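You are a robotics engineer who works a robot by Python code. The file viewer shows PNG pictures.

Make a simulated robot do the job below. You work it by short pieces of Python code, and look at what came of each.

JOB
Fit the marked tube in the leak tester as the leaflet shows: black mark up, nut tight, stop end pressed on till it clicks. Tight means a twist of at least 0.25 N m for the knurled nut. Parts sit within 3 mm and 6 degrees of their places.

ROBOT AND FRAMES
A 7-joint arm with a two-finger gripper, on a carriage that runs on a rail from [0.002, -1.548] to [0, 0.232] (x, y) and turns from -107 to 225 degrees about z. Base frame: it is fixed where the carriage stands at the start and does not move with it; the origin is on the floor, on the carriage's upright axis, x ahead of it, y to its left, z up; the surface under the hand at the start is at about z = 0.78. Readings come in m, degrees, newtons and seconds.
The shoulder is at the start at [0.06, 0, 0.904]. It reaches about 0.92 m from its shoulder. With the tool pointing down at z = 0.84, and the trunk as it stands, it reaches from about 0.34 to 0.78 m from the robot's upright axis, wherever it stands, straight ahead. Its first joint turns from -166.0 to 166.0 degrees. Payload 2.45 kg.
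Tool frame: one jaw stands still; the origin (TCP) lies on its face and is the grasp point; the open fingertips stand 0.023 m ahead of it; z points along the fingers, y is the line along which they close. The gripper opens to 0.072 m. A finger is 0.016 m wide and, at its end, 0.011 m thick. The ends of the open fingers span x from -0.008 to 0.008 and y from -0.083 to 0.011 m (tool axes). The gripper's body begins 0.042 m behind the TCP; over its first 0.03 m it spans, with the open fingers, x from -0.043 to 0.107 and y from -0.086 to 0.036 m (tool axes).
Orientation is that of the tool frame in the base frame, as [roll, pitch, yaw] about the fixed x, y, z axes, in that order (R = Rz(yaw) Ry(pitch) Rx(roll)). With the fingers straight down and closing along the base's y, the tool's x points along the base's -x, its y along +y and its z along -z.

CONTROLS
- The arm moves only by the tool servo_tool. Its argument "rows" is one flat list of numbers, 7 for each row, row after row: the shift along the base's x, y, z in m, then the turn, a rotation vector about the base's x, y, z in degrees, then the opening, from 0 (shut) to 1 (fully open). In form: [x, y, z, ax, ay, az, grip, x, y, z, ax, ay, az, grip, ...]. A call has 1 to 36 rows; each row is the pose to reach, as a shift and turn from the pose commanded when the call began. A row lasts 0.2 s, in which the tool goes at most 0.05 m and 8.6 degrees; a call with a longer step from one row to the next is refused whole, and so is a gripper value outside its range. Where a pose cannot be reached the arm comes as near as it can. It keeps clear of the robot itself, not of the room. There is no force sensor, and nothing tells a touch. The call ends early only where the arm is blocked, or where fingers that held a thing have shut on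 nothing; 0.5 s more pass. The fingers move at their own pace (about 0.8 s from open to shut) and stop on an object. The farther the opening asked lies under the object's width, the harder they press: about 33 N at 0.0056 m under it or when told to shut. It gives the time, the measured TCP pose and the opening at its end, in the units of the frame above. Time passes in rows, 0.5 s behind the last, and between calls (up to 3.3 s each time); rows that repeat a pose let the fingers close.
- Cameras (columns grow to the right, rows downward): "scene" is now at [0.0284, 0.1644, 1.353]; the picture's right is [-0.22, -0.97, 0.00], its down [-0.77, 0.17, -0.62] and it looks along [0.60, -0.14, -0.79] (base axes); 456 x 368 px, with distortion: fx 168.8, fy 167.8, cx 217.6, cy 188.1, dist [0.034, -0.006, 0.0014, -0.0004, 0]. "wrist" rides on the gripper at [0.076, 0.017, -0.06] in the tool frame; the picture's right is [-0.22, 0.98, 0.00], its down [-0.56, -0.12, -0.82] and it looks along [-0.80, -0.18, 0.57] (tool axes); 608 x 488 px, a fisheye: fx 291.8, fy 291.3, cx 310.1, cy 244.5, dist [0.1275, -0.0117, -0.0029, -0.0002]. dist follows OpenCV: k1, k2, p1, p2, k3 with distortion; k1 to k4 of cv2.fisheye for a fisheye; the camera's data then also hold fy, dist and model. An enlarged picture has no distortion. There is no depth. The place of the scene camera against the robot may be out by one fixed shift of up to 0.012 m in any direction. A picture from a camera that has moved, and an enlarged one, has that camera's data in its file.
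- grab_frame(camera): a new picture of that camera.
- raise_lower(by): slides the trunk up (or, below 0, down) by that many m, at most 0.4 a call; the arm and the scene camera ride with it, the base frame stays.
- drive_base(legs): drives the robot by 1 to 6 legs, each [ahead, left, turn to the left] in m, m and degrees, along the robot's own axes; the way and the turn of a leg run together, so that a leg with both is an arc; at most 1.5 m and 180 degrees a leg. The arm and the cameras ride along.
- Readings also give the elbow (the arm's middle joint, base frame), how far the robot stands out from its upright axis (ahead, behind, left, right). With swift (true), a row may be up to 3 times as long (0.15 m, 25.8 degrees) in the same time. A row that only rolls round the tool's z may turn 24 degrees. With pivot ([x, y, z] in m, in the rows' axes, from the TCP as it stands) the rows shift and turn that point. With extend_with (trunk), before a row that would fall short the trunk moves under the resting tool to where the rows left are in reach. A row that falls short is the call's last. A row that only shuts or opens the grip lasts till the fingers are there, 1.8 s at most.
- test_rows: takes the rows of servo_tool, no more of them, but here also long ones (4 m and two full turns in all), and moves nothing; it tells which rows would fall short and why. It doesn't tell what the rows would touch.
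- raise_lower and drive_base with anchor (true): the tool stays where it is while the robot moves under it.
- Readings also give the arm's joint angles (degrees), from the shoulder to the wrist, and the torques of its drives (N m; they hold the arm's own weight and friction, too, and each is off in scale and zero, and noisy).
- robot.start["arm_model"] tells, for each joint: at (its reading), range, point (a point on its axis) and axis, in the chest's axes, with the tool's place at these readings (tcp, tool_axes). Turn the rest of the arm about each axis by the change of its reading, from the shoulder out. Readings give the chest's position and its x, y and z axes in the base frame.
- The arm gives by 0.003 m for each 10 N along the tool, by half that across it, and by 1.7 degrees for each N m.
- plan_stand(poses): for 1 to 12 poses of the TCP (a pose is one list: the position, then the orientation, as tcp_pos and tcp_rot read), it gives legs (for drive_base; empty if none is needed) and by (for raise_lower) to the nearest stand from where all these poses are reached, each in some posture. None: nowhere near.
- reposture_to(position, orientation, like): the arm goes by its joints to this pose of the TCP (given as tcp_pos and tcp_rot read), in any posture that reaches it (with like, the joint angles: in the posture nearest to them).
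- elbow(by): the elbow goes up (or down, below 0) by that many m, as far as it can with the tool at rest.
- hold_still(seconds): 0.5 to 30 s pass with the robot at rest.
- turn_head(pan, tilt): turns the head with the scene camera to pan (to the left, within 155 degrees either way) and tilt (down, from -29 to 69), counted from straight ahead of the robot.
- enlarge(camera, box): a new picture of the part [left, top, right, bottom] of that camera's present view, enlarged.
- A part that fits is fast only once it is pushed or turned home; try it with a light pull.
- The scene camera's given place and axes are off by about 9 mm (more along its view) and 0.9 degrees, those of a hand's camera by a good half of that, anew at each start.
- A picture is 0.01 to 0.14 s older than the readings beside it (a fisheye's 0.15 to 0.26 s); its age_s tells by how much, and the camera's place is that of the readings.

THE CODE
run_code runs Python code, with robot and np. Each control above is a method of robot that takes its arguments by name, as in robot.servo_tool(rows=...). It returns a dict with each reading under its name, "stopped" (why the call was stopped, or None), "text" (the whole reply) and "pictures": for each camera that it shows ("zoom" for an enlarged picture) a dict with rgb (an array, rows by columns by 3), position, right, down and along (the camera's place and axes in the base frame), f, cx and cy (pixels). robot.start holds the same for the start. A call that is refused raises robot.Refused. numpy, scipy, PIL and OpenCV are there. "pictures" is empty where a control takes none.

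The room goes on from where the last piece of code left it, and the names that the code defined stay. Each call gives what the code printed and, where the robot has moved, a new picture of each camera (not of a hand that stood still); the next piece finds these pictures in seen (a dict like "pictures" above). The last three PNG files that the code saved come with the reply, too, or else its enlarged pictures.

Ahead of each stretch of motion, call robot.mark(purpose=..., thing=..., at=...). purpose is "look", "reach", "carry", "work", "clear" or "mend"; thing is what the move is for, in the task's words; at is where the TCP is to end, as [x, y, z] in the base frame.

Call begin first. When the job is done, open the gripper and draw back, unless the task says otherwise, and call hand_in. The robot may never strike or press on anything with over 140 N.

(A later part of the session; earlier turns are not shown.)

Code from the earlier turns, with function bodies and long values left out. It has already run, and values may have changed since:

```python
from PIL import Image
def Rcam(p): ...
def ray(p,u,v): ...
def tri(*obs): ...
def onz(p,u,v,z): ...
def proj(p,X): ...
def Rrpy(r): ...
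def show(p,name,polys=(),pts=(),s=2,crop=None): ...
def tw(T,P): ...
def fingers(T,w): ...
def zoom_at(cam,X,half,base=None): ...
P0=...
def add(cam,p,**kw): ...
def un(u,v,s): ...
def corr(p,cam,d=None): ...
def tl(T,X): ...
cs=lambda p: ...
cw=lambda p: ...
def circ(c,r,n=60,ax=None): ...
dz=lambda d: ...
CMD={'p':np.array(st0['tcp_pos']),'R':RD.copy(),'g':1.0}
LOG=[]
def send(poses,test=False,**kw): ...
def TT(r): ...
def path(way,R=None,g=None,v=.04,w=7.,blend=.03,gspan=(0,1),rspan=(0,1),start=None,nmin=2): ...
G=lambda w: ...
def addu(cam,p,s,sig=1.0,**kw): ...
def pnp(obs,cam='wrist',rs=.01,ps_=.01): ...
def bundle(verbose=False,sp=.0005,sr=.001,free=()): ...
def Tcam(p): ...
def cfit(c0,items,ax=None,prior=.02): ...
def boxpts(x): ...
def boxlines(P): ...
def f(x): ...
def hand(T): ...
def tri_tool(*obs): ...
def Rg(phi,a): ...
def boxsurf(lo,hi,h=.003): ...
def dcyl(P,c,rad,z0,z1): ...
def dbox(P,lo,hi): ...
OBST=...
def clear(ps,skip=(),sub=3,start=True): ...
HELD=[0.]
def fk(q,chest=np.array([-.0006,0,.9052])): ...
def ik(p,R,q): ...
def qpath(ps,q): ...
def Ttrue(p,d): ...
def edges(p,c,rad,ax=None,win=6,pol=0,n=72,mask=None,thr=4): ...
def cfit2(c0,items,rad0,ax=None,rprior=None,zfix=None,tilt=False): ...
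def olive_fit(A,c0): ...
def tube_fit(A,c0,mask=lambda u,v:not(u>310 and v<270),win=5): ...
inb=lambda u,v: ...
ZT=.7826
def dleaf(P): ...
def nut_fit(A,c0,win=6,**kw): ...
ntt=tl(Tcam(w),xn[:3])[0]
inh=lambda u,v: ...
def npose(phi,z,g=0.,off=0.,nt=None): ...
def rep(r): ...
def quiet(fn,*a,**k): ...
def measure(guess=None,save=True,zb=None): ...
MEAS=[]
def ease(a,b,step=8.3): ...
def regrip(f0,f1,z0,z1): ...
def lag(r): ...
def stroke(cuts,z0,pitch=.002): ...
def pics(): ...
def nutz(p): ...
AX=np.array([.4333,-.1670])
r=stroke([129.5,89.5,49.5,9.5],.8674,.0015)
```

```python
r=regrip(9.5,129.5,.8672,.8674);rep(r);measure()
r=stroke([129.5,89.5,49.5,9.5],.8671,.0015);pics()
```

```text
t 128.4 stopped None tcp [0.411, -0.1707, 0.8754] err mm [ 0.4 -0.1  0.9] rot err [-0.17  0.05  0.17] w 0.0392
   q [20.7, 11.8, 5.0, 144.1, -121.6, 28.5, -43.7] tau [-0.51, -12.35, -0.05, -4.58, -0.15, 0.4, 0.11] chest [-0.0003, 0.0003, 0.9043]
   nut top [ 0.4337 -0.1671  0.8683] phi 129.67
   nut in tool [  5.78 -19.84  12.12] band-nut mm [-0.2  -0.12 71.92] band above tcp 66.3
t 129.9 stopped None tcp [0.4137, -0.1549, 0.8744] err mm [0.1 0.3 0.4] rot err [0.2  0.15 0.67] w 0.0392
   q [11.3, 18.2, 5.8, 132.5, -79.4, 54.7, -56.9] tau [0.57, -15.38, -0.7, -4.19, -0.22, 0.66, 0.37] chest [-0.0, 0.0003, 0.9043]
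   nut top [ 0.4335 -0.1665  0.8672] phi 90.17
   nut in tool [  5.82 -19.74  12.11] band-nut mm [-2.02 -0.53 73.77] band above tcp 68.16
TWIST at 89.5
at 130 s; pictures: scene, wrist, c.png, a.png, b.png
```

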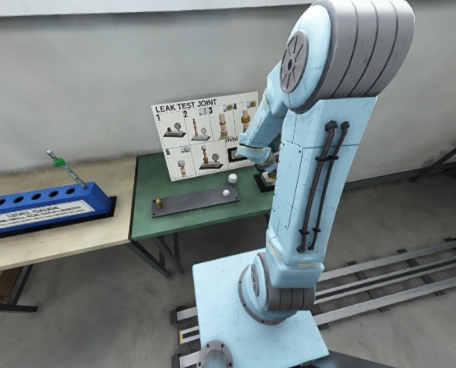

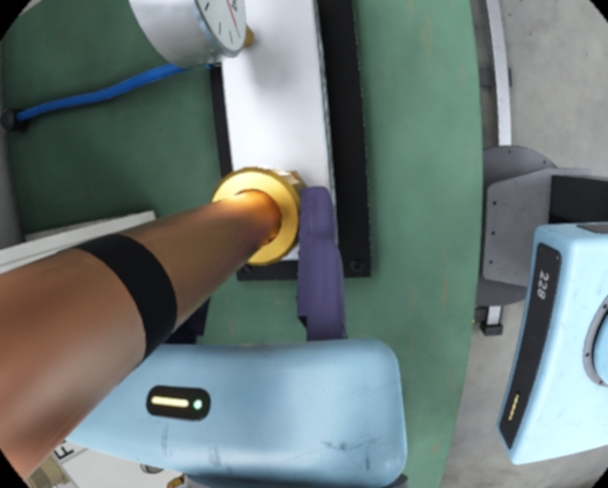

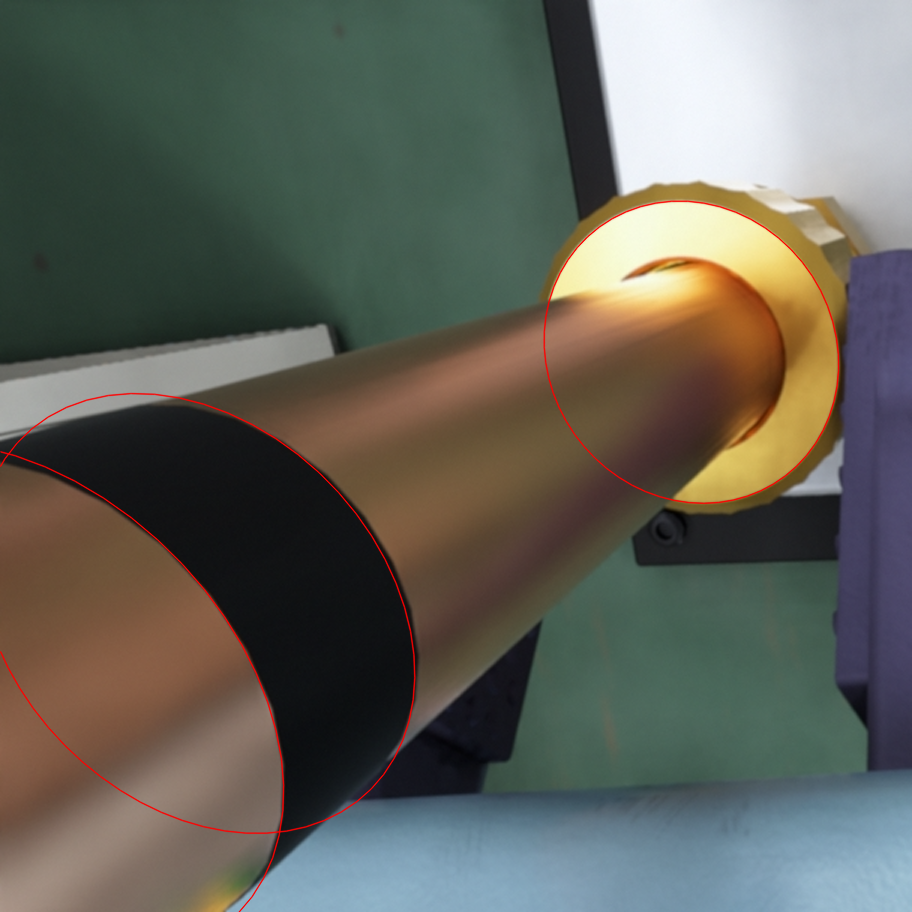

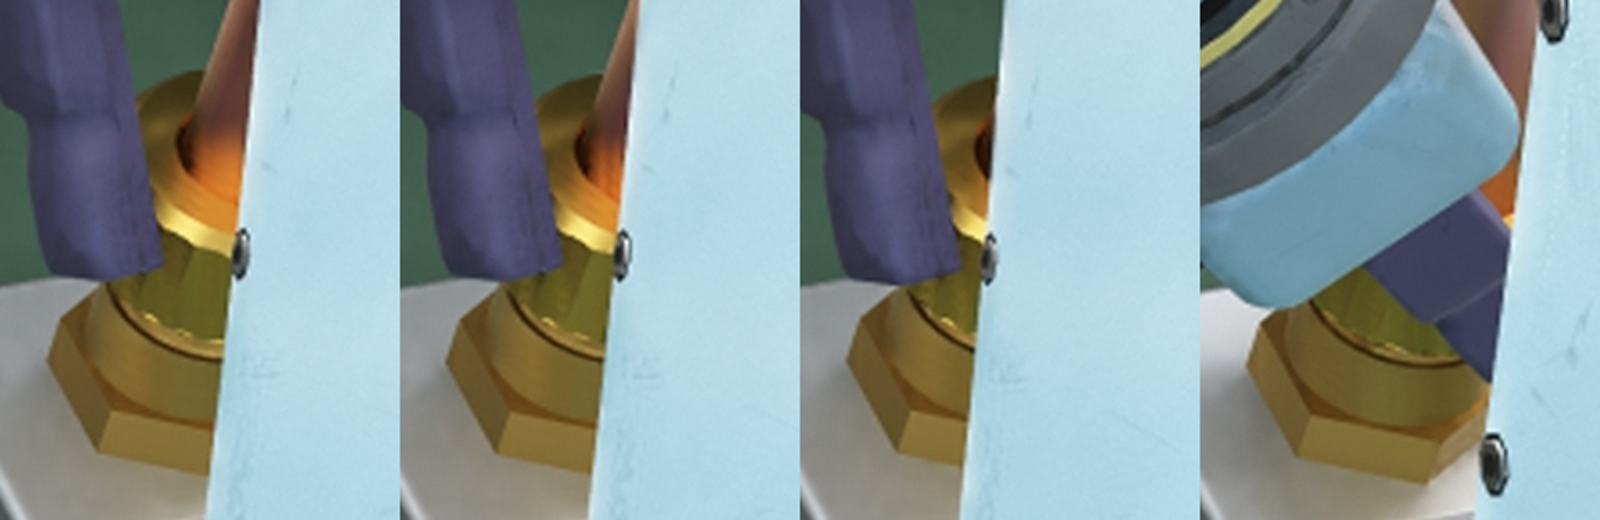

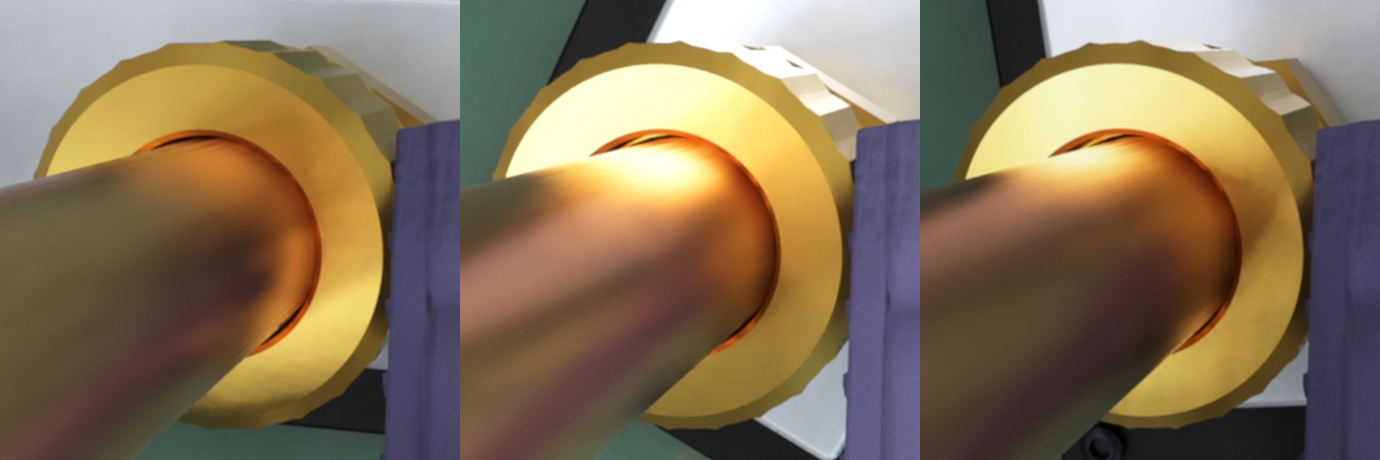

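```python
zN=.8671-.0015*40/360
robot.mark(purpose='work',thing='knurled nut',at=[float(a) for a in npose(85.5,zN)[0]])
r=send([npose(f,zN) for f in(87.5,85.5)]);rep(r)
r=robot.hold_still(seconds=.5);print(lag(r),r['joint torques'],r['grip_width']);measure(save=False)
Image.fromarray(np.hstack([m['wn']['rgb'][100:560,40:500] for m in MEAS[-3:]])).save('b.png')
```

```text
t 130.5 stopped None tcp [0.4149, -0.1553, 0.8751] err mm [ 0.4 -1.5  1.1] rot err [0.2  0.06 0.74] w 0.0392
   q [11.0, 19.1, 5.9, 130.9, -77.0, 57.3, -57.1] tau [0.23, -14.06, -0.75, -3.05, 0.56, 0.76, 0.43] chest [-0.0002, 0.0003, 0.9043]
   nut top [ 0.4338 -0.1682  0.868 ] phi 86.24
0.43585442188028073 [0.15, -14.12, -0.86, -2.78, 0.14, 0.71, 0.65] 0.0392
   nut in tool [  5.82 -19.71  12.1 ] band-nut mm [-0.65  0.2  72.45] band above tcp 66.86
at 131 s; pictures: scene, wrist, b.png
```

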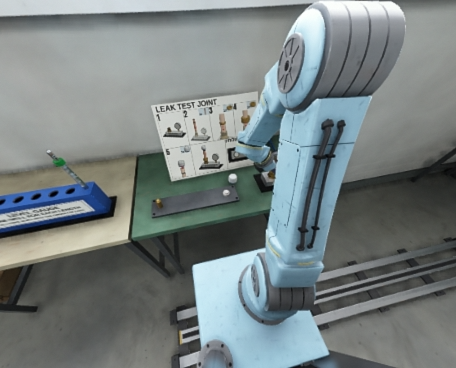

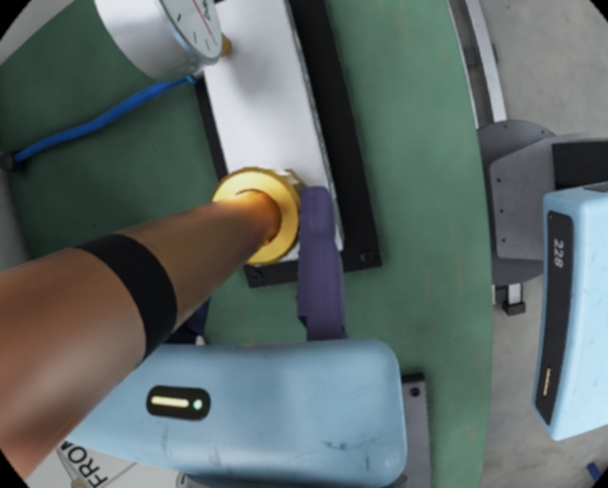

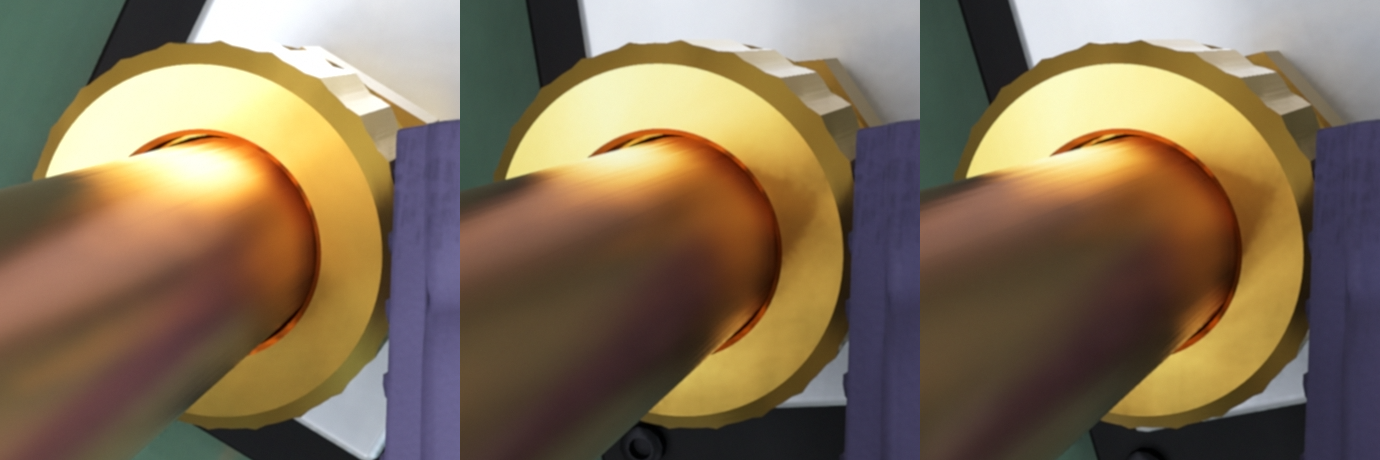

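```python
robot.mark(purpose='work',thing='knurled nut',at=[float(a) for a in npose(81.5,zN)[0]])
r=send([npose(f,zN) for f in(83.5,81.5)]);rep(r)
r=robot.hold_still(seconds=.5);print(lag(r),r['joint torques'],r['grip_width']);measure(save=False)
Image.fromarray(np.hstack([m['wn']['rgb'][100:560,40:500] for m in MEAS[-3:]])).save('b.png')
# wrench at the nut from the joint torques, against the free-running strokes
base=[(np.degrees(np.arctan2(-c['R'][0,1],c['R'][1,1])),x['joint torques']) for c,x in LOG if 60<x['time']<125]
base=[(f,t) for f,t in base if 45<f<95];F=np.array([b[0] for b in base]);Tq=np.array([b[1] for b in base])
def twist(x,phi):
    t0=np.array([np.polyval(np.polyfit(F,Tq[:,j],1),phi) for j in range(7)]);P,Rr,ax,pt=fk(x['joint angles']);c=P+Rr@ntt
    J=np.r_[np.cross(ax,c-pt).T,ax.T].T;Wt=1/np.array([.4,.5,.3,.3,.12,.12,.06])
    Am=np.r_[J*Wt[:,None],np.diag([.1,.1,.1,3,3,0])];b=np.r_[(np.array(x['joint torques'])-t0)*Wt,np.zeros(6)]
    return np.linalg.lstsq(Am,b,rcond=None)[0].round(2)
for x,ph in((LOG[-3][1],89.5),(LOG[-2][1],85.5),(LOG[-1][1],81.5),(r,81.5)): print(ph,twist(x,ph))
```

```text
t 131.8 stopped None tcp [0.4158, -0.1528, 0.875] err mm [ 0.3 -0.3  1. ] rot err [0.11 0.06 0.84] w 0.0392
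   q [12.3, 20.0, 7.8, 129.3, -75.3, 60.8, -57.0] tau [-0.01, -16.38, -0.25, -4.94, -0.06, 0.54, 0.48] chest [0.0003, -0.0005, 0.9037]
   nut top [ 0.4338 -0.167   0.8679] phi 82.34
0.6359202318702635 [-0.21, -16.01, -0.34, -4.81, -0.47, 0.23, 0.71] 0.0392
   nut in tool [  5.82 -19.7   12.1 ] band-nut mm [-1.86 -0.34 73.56] band above tcp 67.94
89.5 [-1.93 -1.3   0.17  0.07 -0.19 -0.09]
85.5 [-2.66 -0.02 -3.05  0.18  0.02 -0.44]
81.5 [-0.7  -0.06  1.37  0.17 -0.14 -0.3 ]
81.5 [-0.49 -0.82 -1.21 -0.26 -0.68 -0.09]
at 132 s; pictures: scene, wrist, b.png
```

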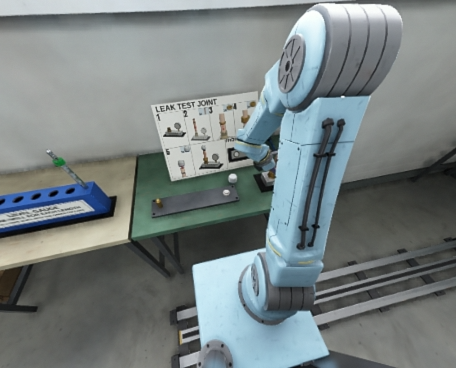

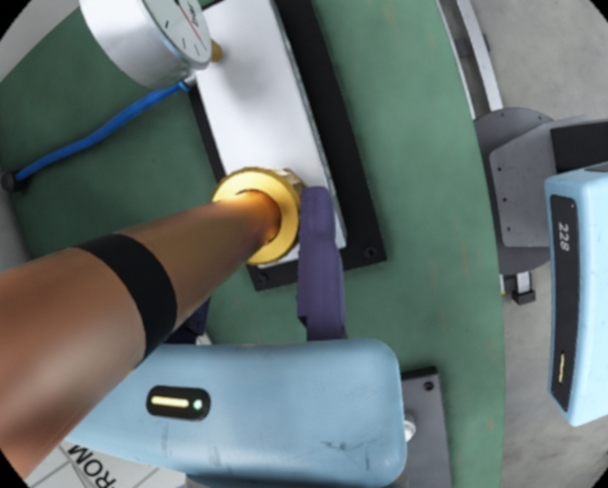

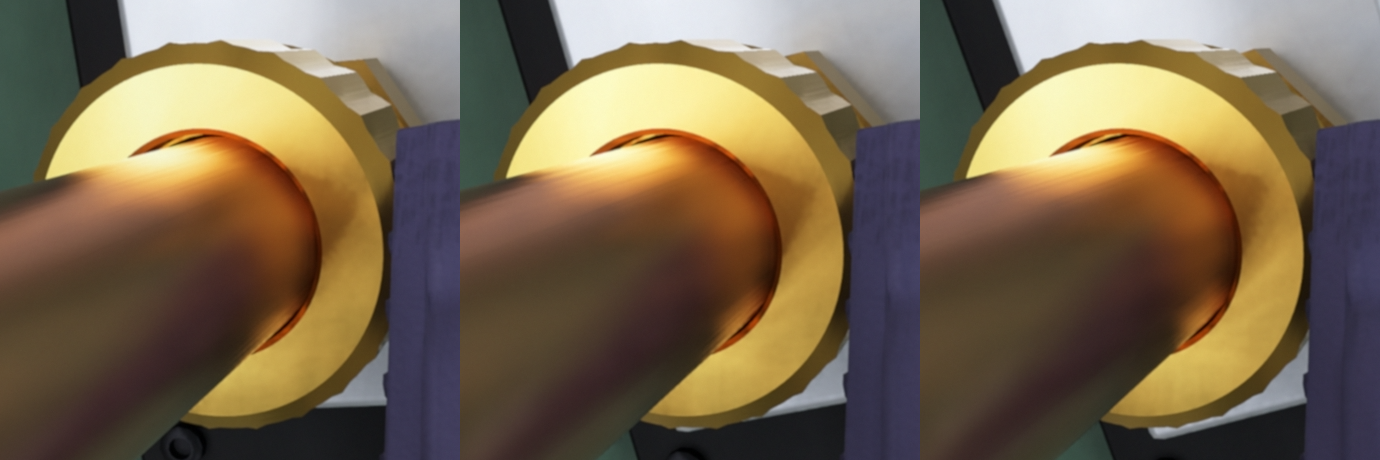

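```python
robot.mark(purpose='work',thing='knurled nut',at=[float(a) for a in npose(74.5,zN)[0]])
r=send([npose(f,zN) for f in(79,76.5,74.5)]);rep(r);print(twist(r,74.5));measure(save=False)
Image.fromarray(np.hstack([m['wn']['rgb'][100:560,40:500] for m in MEAS[-3:]])).save('b.png')
sc=zoom_at('scene',P0['cap'],14);show(cs(sc),'a',[circ(P0['cap'],.015),circ(P0['cap']+dz(-.007),.018),circ(P0['cap']+dz(-.022),.018),circ(np.r_[P0['cap'][:2],ZT],.015)])
```

```text
t 133.3 stopped None tcp [0.4173, -0.1499, 0.8755] err mm [-0.1  0.6  1.5] rot err [0.23 0.1  1.77] w 0.0392
   q [11.9, 21.3, 7.6, 126.7, -72.1, 64.7, -57.0] tau [-0.22, -16.26, -0.42, -5.99, 0.08, 0.69, 0.79] chest [0.0002, -0.0004, 0.9037]
   nut top [ 0.4337 -0.1659  0.8683] phi 76.27
[ 2.45 -0.08  0.81 -0.01  0.09 -0.91]
   nut in tool [  5.81 -19.69  12.08] band-nut mm [-0.7   0.2  72.51] band above tcp 66.92
at 133 s; pictures: scene, wrist, b.png, a.png
```

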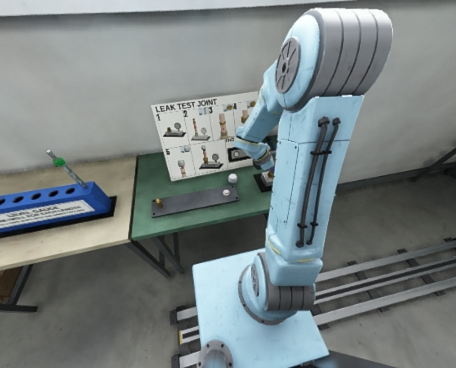

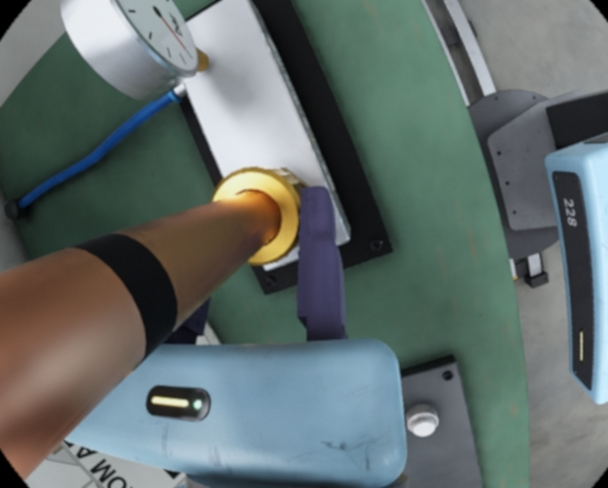

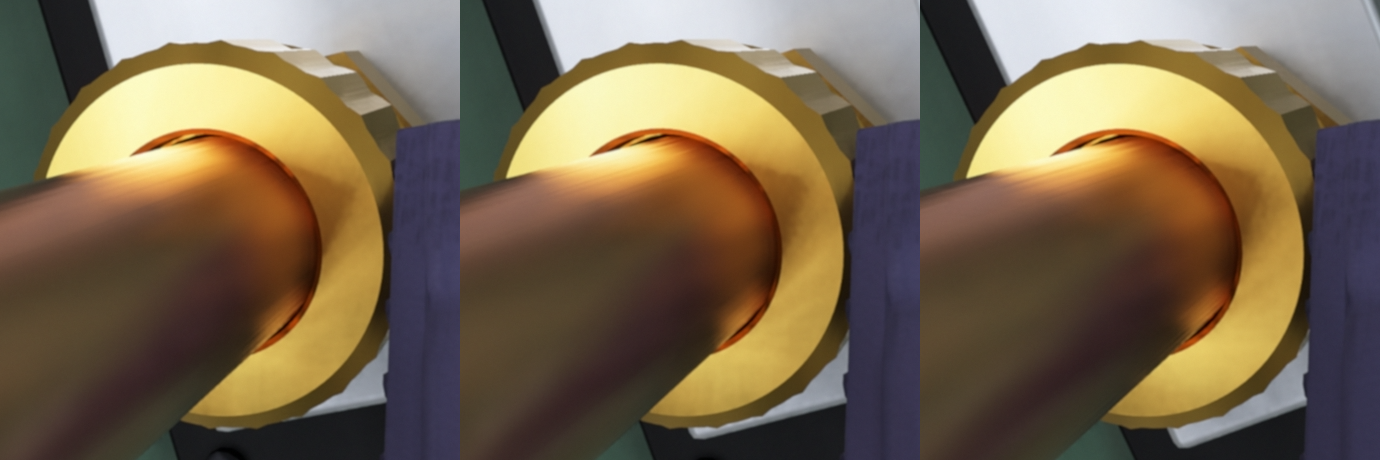

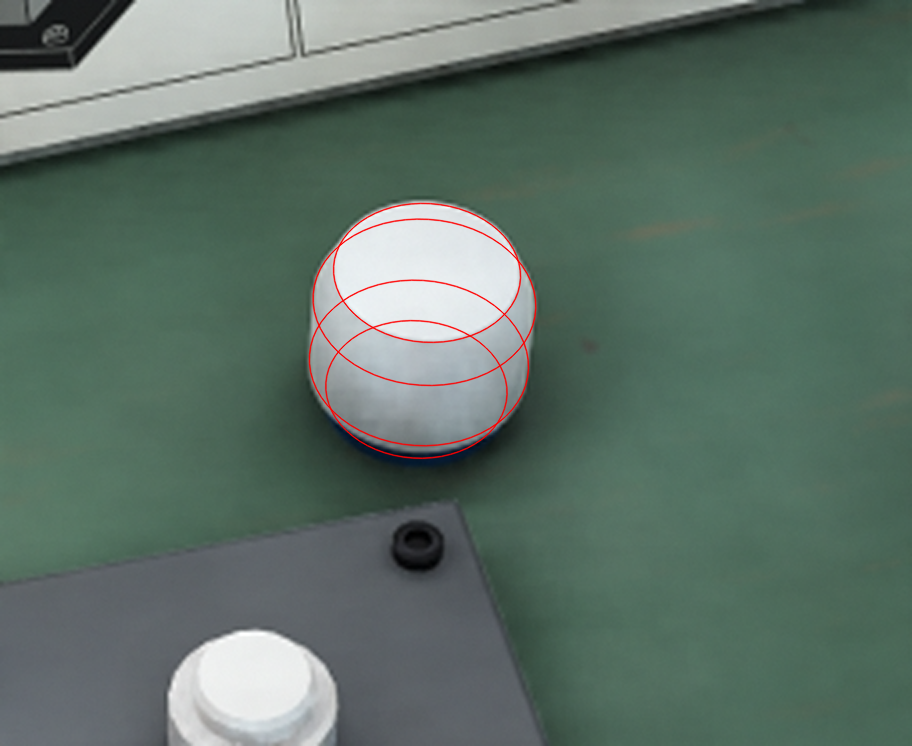

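```python
OBST['nut']=lambda P:dcyl(P,AX,.0205,.848,.868)
RC=Rg(35,0);gc=np.array([0,-.018,0.0]);pC=P0['cap']-RC@gc
preC=pC+RC[:,1]*.005+dz(.036)
a_=[npose(75.8,zN+.0005,G(.052),.0003)];p=a_[0][0];Ra=a_[0][1]
p1=p+Ra[:,1]*.004+dz(.001);p2=p1-Ra[:,2]*.03+np.array([np.cos(np.radians(76)),np.sin(np.radians(76)),0])*.025
b_=path([p1,p2,preC+dz(.035),preC],R=RC,g=G(.050),v=.03,blend=[.002,.02,.035],rspan=(.27,.97),start=a_[0])
HELD[0]=0;clear(b_,start=False);tr=send(a_+b_,test=True)['text'];print(len(b_),tr)
for i in range(1,8): clear(b_[i:i+2],start=False)
clear([(pC+RC[:,1]*.003,RC,G(.048))],start=False)
```

```text
{'tube': (13.3, 'ff', 0), 'body': (8.9, 'ff', 0), 'block': (33.7, 'ff', 0), 'plate': (31.9, 'ff', 13), 'cap': (13.4, 'ff', 13), 'olive': (38.1, 'ff', 13), 'nut': (3.6, 'ff', 0)}
14 every row is in reach
{'tube': (13.5, 'ff', 0), 'body': (12.9, 'ff', 0), 'block': (38.8, 'ff', 0), 'nut': (3.9, 'ff', 0)}
{'tube': (18.8, 'ff', 0), 'body': (24.3, 'ff', 0), 'nut': (12.4, 'ff', 0)}
{'tube': (29.6, 'ff', 0), 'body': (36.8, 'ff', 0), 'nut': (24.6, 'ff', 0)}
{'nut': (37.0, 'mf', 0)}
{}
{}
{}
{'leaf': (38.1, 'mf', 0), 'table': (5.8, 'ff', 0), 'plate': (5.6, 'ff', 0), 'cap': (3.0, 'ff', 0), 'olive': (37.1, 'ff', 0)}
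at 133 s; pictures: scene, wrist
```

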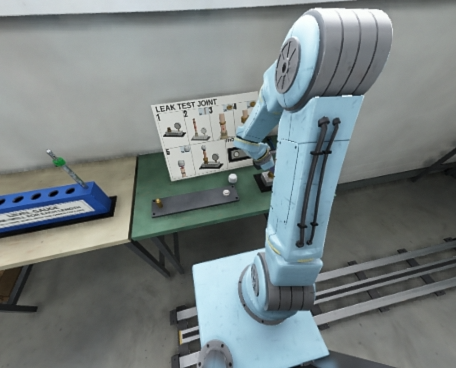

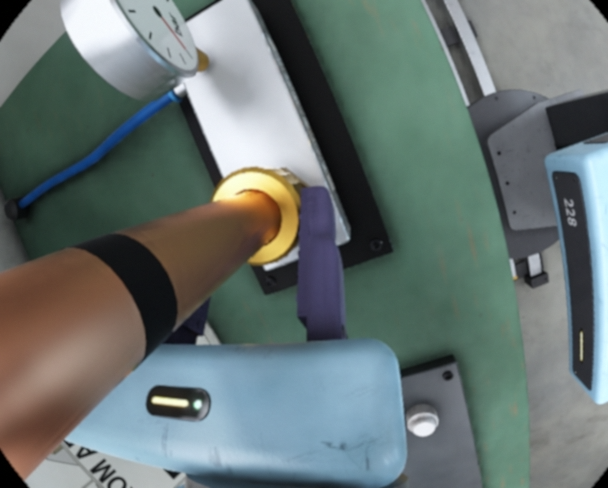

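```python
robot.mark(purpose='clear',thing='knurled nut',at=[float(a) for a in p2])
r=send(a_)
robot.mark(purpose='reach',thing='stop end',at=[float(a) for a in pC])
r=send(b_)
r=robot.hold_still(seconds=.5);print(r['tcp_pos'],r['tcp_rot'],CMD['p'])
wf=robot.grab_frame(camera='wrist')['pictures']['wrist']
W20=zoom_at('wrist',P0['cap']+dz(-.012),62,cw(wf));S20=zoom_at('scene',P0['cap']+dz(.01),18);print(Tcam(W20)[0])
def capl(c): return [circ(c,.015),circ(c+dz(-.007),.018),circ(c+dz(-.023),.018),circ(c+dz(-.0295),.0155)]
show(cw(W20),'a',capl(P0['cap']),s=1.5);show(cs(S20),'b',capl(P0['cap'])+fingers(TT(r),.05))
```

```text
t 134.0 stopped None tcp [0.4172, -0.1499, 0.8755] err mm [0.5 0.9 1. ] rot err [ 0.23  0.1  -0.13] w 0.0526
   q [11.9, 21.4, 7.5, 126.6, -71.8, 65.0, -57.0] tau [-0.45, -16.18, -0.07, -5.65, -0.58, 0.16, 0.15] chest [0.0002, -0.0004, 0.9037]
t 137.1 stopped None tcp [0.4626, 0.0086, 0.8494] err mm [ 1.7 -0.8  2. ] rot err [ 0.05  0.28 -0.2 ] w 0.0493
   q [13.8, 21.7, 18.3, 123.1, -22.1, 42.9, -33.8] tau [-0.39, -17.36, 0.85, -5.17, -0.23, -0.12, 0.01] chest [0.0004, -0.0004, 0.9037]
[0.4624, 0.0085, 0.8498] [179.8, -0.2, -145.1] [0.4609 0.0094 0.8474]
[0.4626 0.0094 0.8488]
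at 138 s; pictures: scene, wrist, a.png, b.png
```

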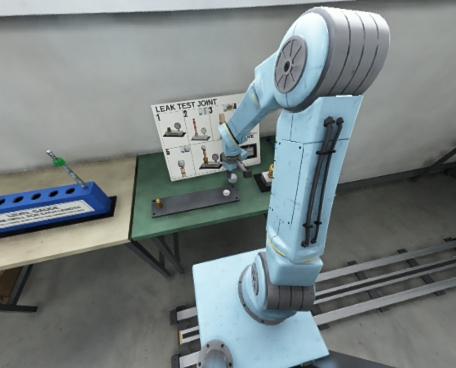

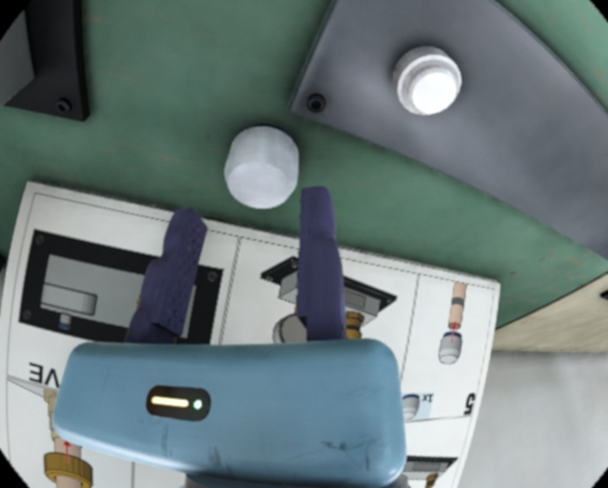

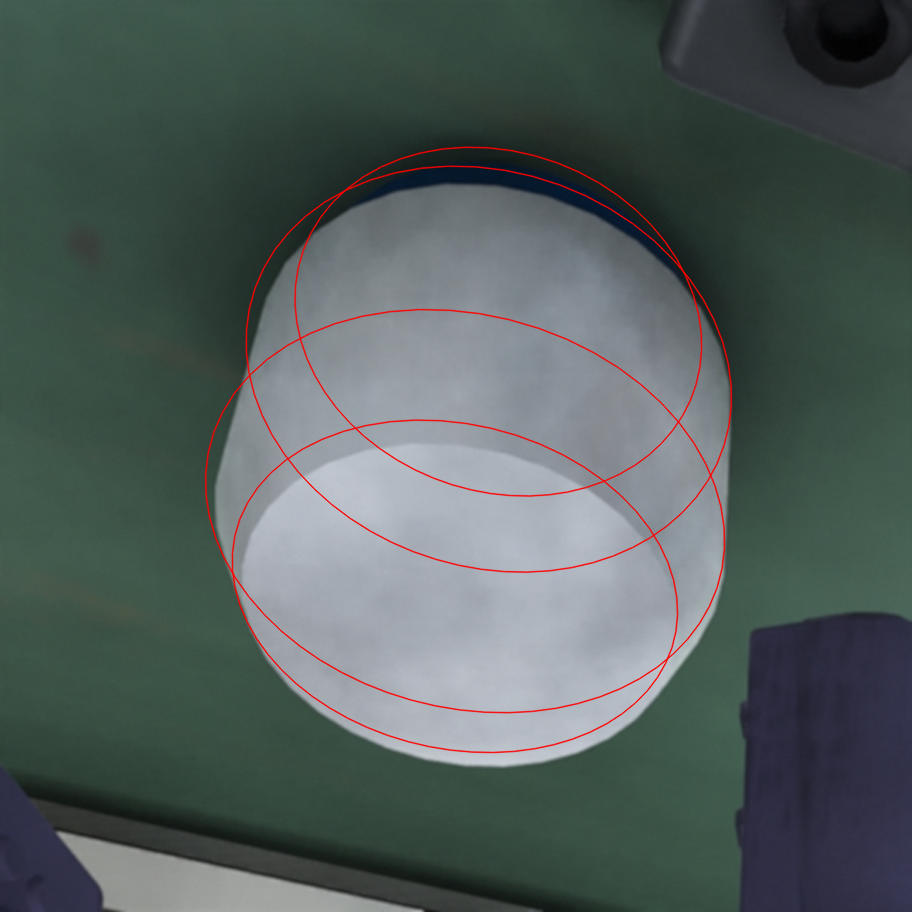

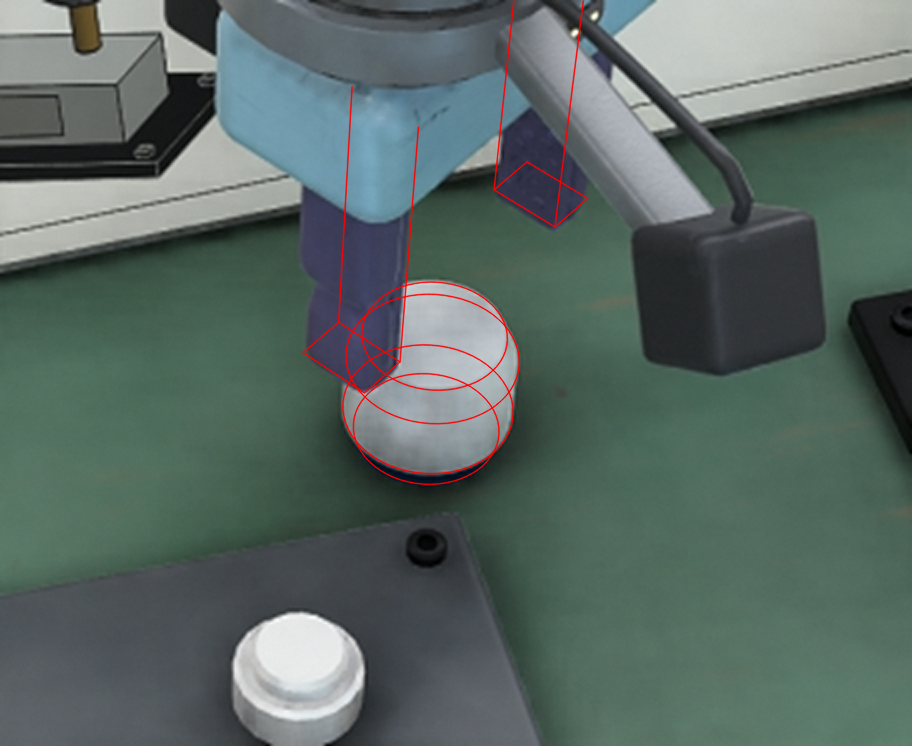

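```python
A=cw(W20);T=Tcam(W20)
ct=onz(A,*un(460,609,1.5),P0['cap'][2]+.0008);print(ct,tl(T,ct))
pC=CMD['p']+(ct-T[0])-RC@np.array([0,-.0178,-.0005]);print(pC)
robot.mark(purpose='reach',thing='stop end',at=[float(a) for a in pC])
ps=path([pC+RC[:,1]*.0035+dz(.001),pC],v=.016,blend=.006,g=G(.045))+[(pC,RC,0.)]
r=send(ps)
W21=robot.enlarge(camera='wrist',box=[180,160,345,315])['pictures']['zoom'];S21=zoom_at('scene',P0['cap'],14)
T21=Tcam(W21);print(T21[0])
show(cw(W21),'a',capl(tw(T21,[0,-.0178,-.0005])[0]),s=1.5);show(cs(S21),'b',capl(P0['cap']))
```

```text
[ 0.474  -0.0092  0.8122] [[ 0.0011 -0.0219  0.0365]]
[0.4622 0.0054 0.8103]
t 139.6 stopped None tcp [0.4616, 0.0049, 0.8105] err mm [-0.6 -0.5  0.2] rot err [-0.  -0.  -0.1] w 0.0349
   q [12.3, 26.1, 16.2, 124.9, -23.0, 35.5, -29.7] tau [-0.23, -17.48, 0.97, -4.78, -0.1, -0.09, -0.01] chest [0.0003, -0.0004, 0.9037]
[0.4621 0.0057 0.8103]
at 140 s; pictures: scene, wrist, a.png, b.png
```

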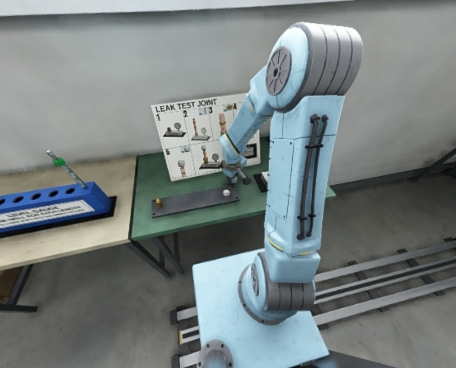

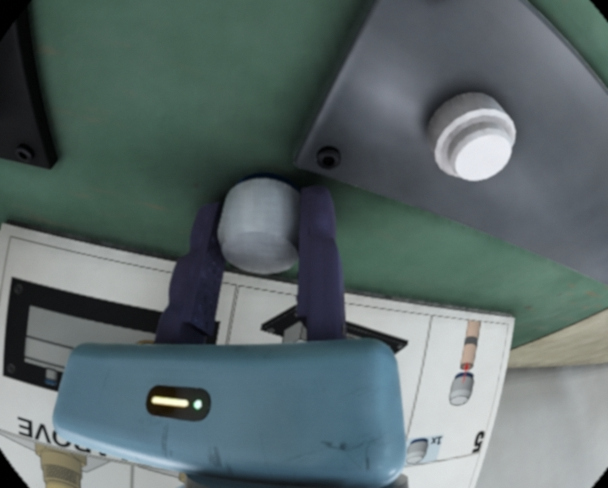

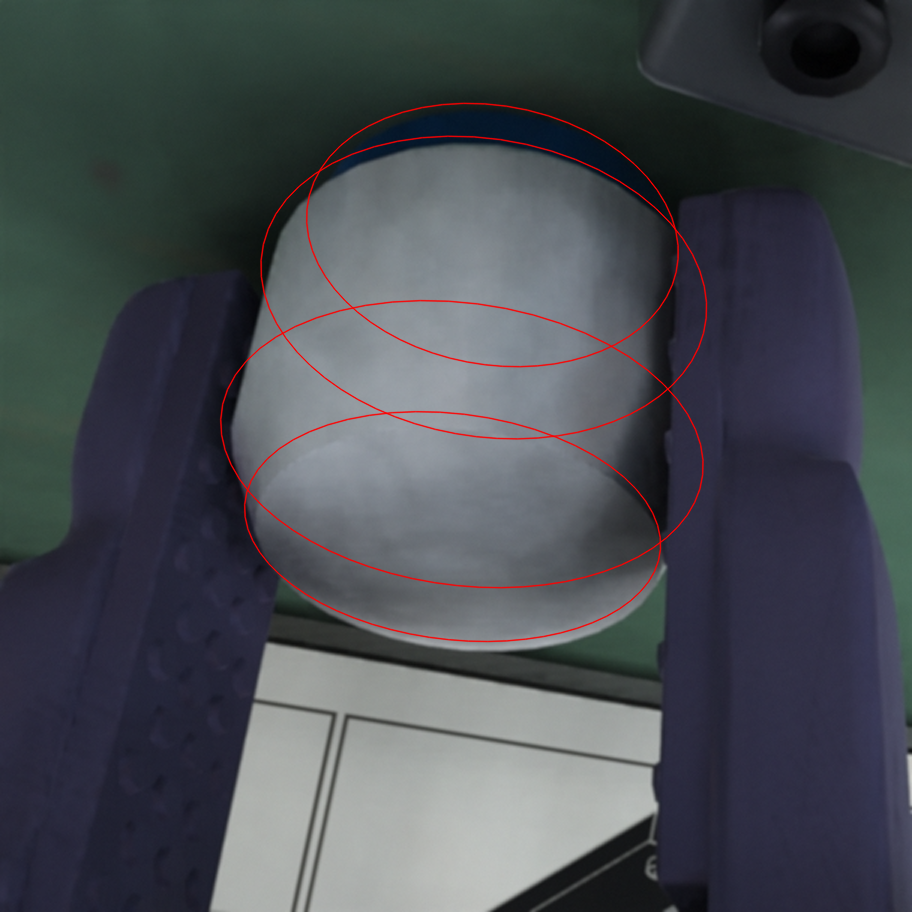

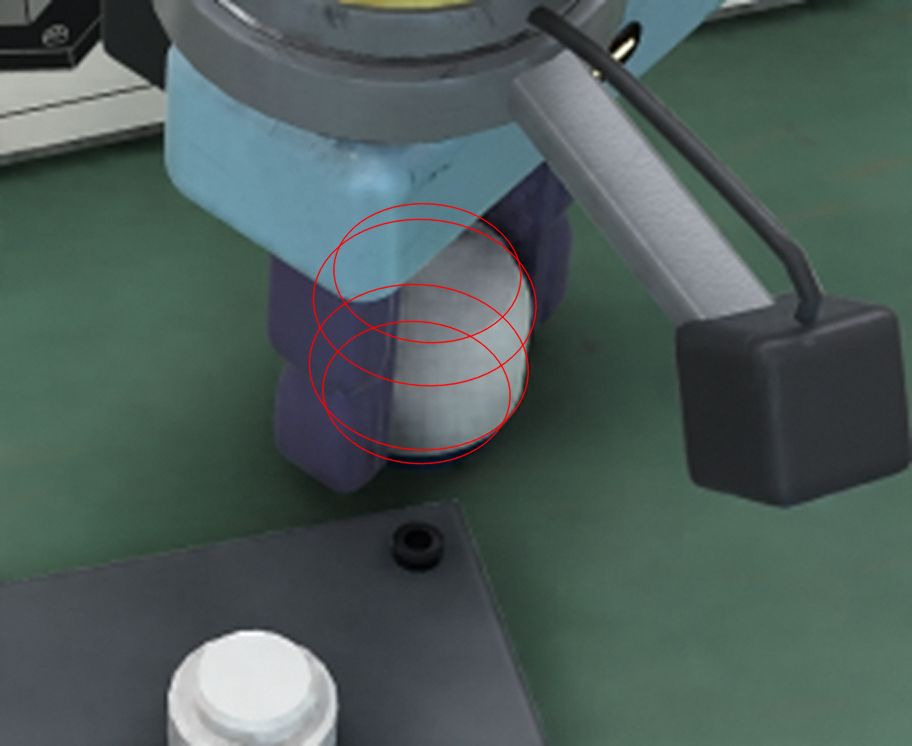

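```python
HELD[0]=.035
cbt=np.array([0,-.0175,.028]);TOP=np.array([.4336,-.1668,.9725])
hov=TOP+dz(.022)-RC@cbt;p=CMD['p'].copy()
ps=path([p+dz(.06),[hov[0]+.012,hov[1]+.07,hov[2]+.02],hov+dz(.012),hov],v=.04,blend=[.03,.05,.02])
clear(ps,skip=('cap',));tr=send(ps,test=True)['text'];print(len(ps),tr)
robot.mark(purpose='carry',thing='stop end',at=[float(a) for a in TOP-RC@cbt])
r=send(ps)
r=robot.hold_still(seconds=.5);print(r['tcp_pos'],r['tcp_rot'],CMD['p'])
W22=robot.enlarge(camera='wrist',box=[185,110,345,285])['pictures']['zoom'];S22=zoom_at('scene',TOP+dz(.015),18)
T22=Tcam(W22);c22=tw(T22,[0,-.0175,-.0015])[0]
L=capl(c22)+[circ(TOP,.011),circ(TOP+dz(-.0255),.011)]
show(cw(W22),'a',L,s=1.5);show(cs(S22),'b',L)
```

```text
{'tube': (25.3, 'mf', 10), 'table': (8.7, 'ff', 0), 'plate': (5.7, 'ff', 0), 'olive': (38.3, 'ff', 0)}
11 every row is in reach
t 142.3 stopped None tcp [0.4244, -0.1544, 1.0228] err mm [ 0.8 -1.9  0.3] rot err [-0.  -0.  -0.1] w 0.0349
   q [33.1, 6.7, 11.4, 107.7, -23.4, 77.7, -78.1] tau [0.01, -13.7, -0.07, -7.34, -0.04, -0.26, 0.02] chest [0.0002, -0.0003, 0.9037]
[0.4245, -0.1543, 1.0228] [-180.0, 0.0, -145.1] [ 0.4236 -0.1525  1.0225]
at 143 s; pictures: scene, wrist, a.png, b.png
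```

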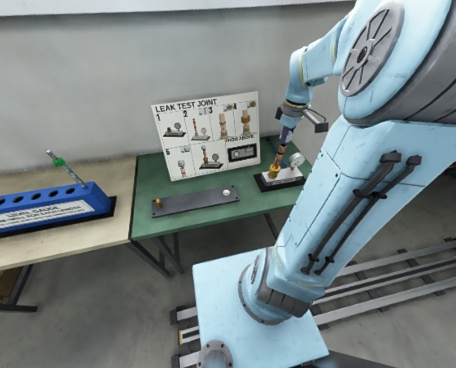

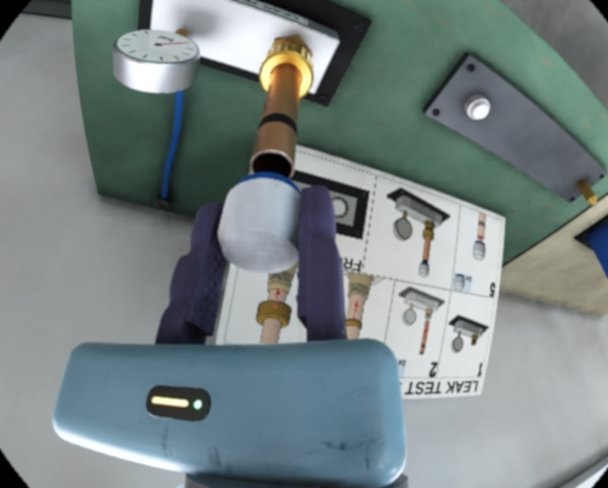

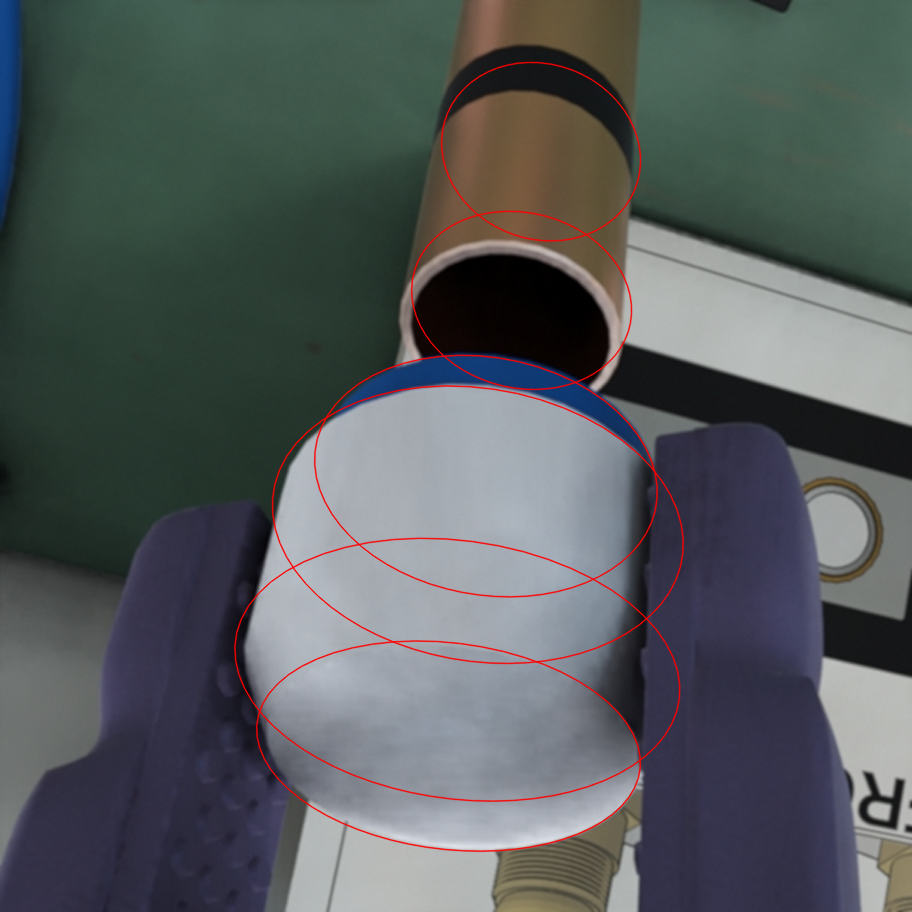

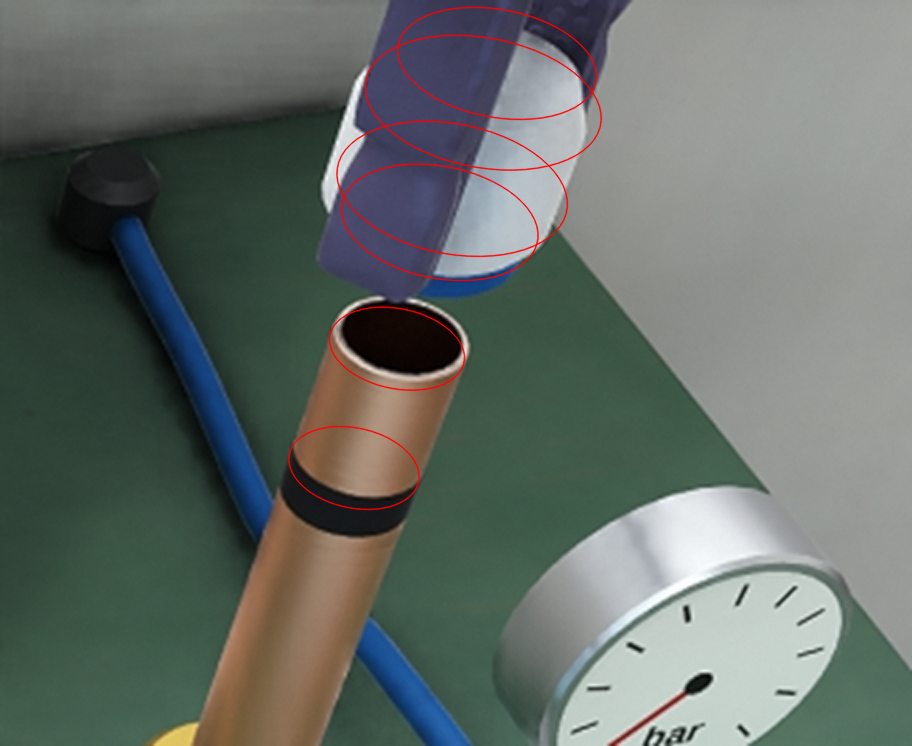

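```python
A=cw(W22);B=cs(S22)
xw=cfit2(TOP,[(A,1.5,0,0,[(413,320),(500,254),(609,340),(445,268),(575,280),(596,378),(422,355)])],[.010],rprior=[1e-6])
mk=lambda u,v:v<228+(u-280)*.15
ew=edges(A,xw[:3],.010,pol=1,win=3,n=120,mask=mk);xw=cfit2(xw[:3],[(A,1,0,0,ew)],[.010],rprior=[1e-6]);print('tube in tool',tl(T22,xw[:3])*1000)
cs0=onz(B,*un(402,338,2),.974)
es=edges(B,cs0,.0098,pol=1,win=3,n=80,mask=lambda u,v:v>153);xs=cfit2(cs0,[(B,1,0,0,es)],[.010],zfix=1e-5);ts=xs[:3]
capS=cfit2(c22+[0,.002,-.002],[(B,2,0,-.0295,[(440,297),(470,295),(500,286)]),(B,2,1,-.0235,[(450,276),(490,273),(525,260),(322,190),(330,212)]),(B,2,1,-.007,[(587,135),(357,82)])],[.0155,.0178],rprior=[.0003,.0002],zfix=1e-5)[:3]
capW=cfit2(c22,[(A,1.5,0,-.0295,[(465,354),(380,372),(560,371),(625,417)]),(A,1.5,1,-.0235,[(450,384),(360,402),(560,402),(620,440)]),(A,1.5,1,-.007,[(245,645)]),(A,1.5,2,0,[(480,851),(350,828),(580,834),(285,785),(625,805)])],[.0155,.0178,.015],rprior=[.0001,.0001,.0001],zfix=.0005)[:3]
print('cap top in tool',tl(T22,capW)*1000)
ut=proj(A,xw[:3])[0];uc=proj(A,capW+dz(-.0295))[0];st_=proj(B,ts)[0];sc_=proj(B,capS+dz(-.0295))[0]
Xt=tri((A,*ut),(B,*st_));Xc=tri((A,*uc),(B,*sc_));print(Xt,Xc)
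print('two views',(Xt[0]-Xc[0])*1000,' wrist only',(xw[:3]-capW-dz(-.0295))*1000)
show(A,'a',capl(capW)+[circ(xw[:3],.010)],s=1.5);show(B,'b',capl(capS)+[circ(ts,.010)])
```

```text
c [0.43757, -0.1667, 0.97269] tilt [ 0. -0.] r mm [10.] n 7 med 0.13 last [-0.4  0.1 -0.2]
c [0.43644, -0.16698, 0.97411] tilt [0. 0.] r mm [10.] n 71 med 0.07 last [-0.1 -0.1  0.2]
tube in tool [[ -1.3042 -17.6173  50.4131]]
c [0.43443, -0.16757, 0.974] tilt [0. 0.] r mm [9.81] n 67 med 0.08 last [-0.1  0.1 -0.2]
c [0.43417, -0.16524, 1.02403] tilt [-0. -0.] r mm [15.56 17.92] n 10 med 0.42 last [-1.1  0.4  0.7]
c [0.43503, -0.1673, 1.02613] tilt [-0.  0.] r mm [15.52 17.62 15.03] n 14 med 0.35 last [-0.2  0.4 -0.2]
cap top in tool [[  0.072  -17.22    -1.6094]]
(array([ 0.4349, -0.1673,  0.9746]), [0.0008, 0.0008]) (array([ 0.4371, -0.1669,  0.9933]), [0.001, 0.001])
two views [ -2.176   -0.4212 -18.66  ]  wrist only [  1.4123   0.317  -22.5222]
at 143 s; pictures: a.png, b.png
```

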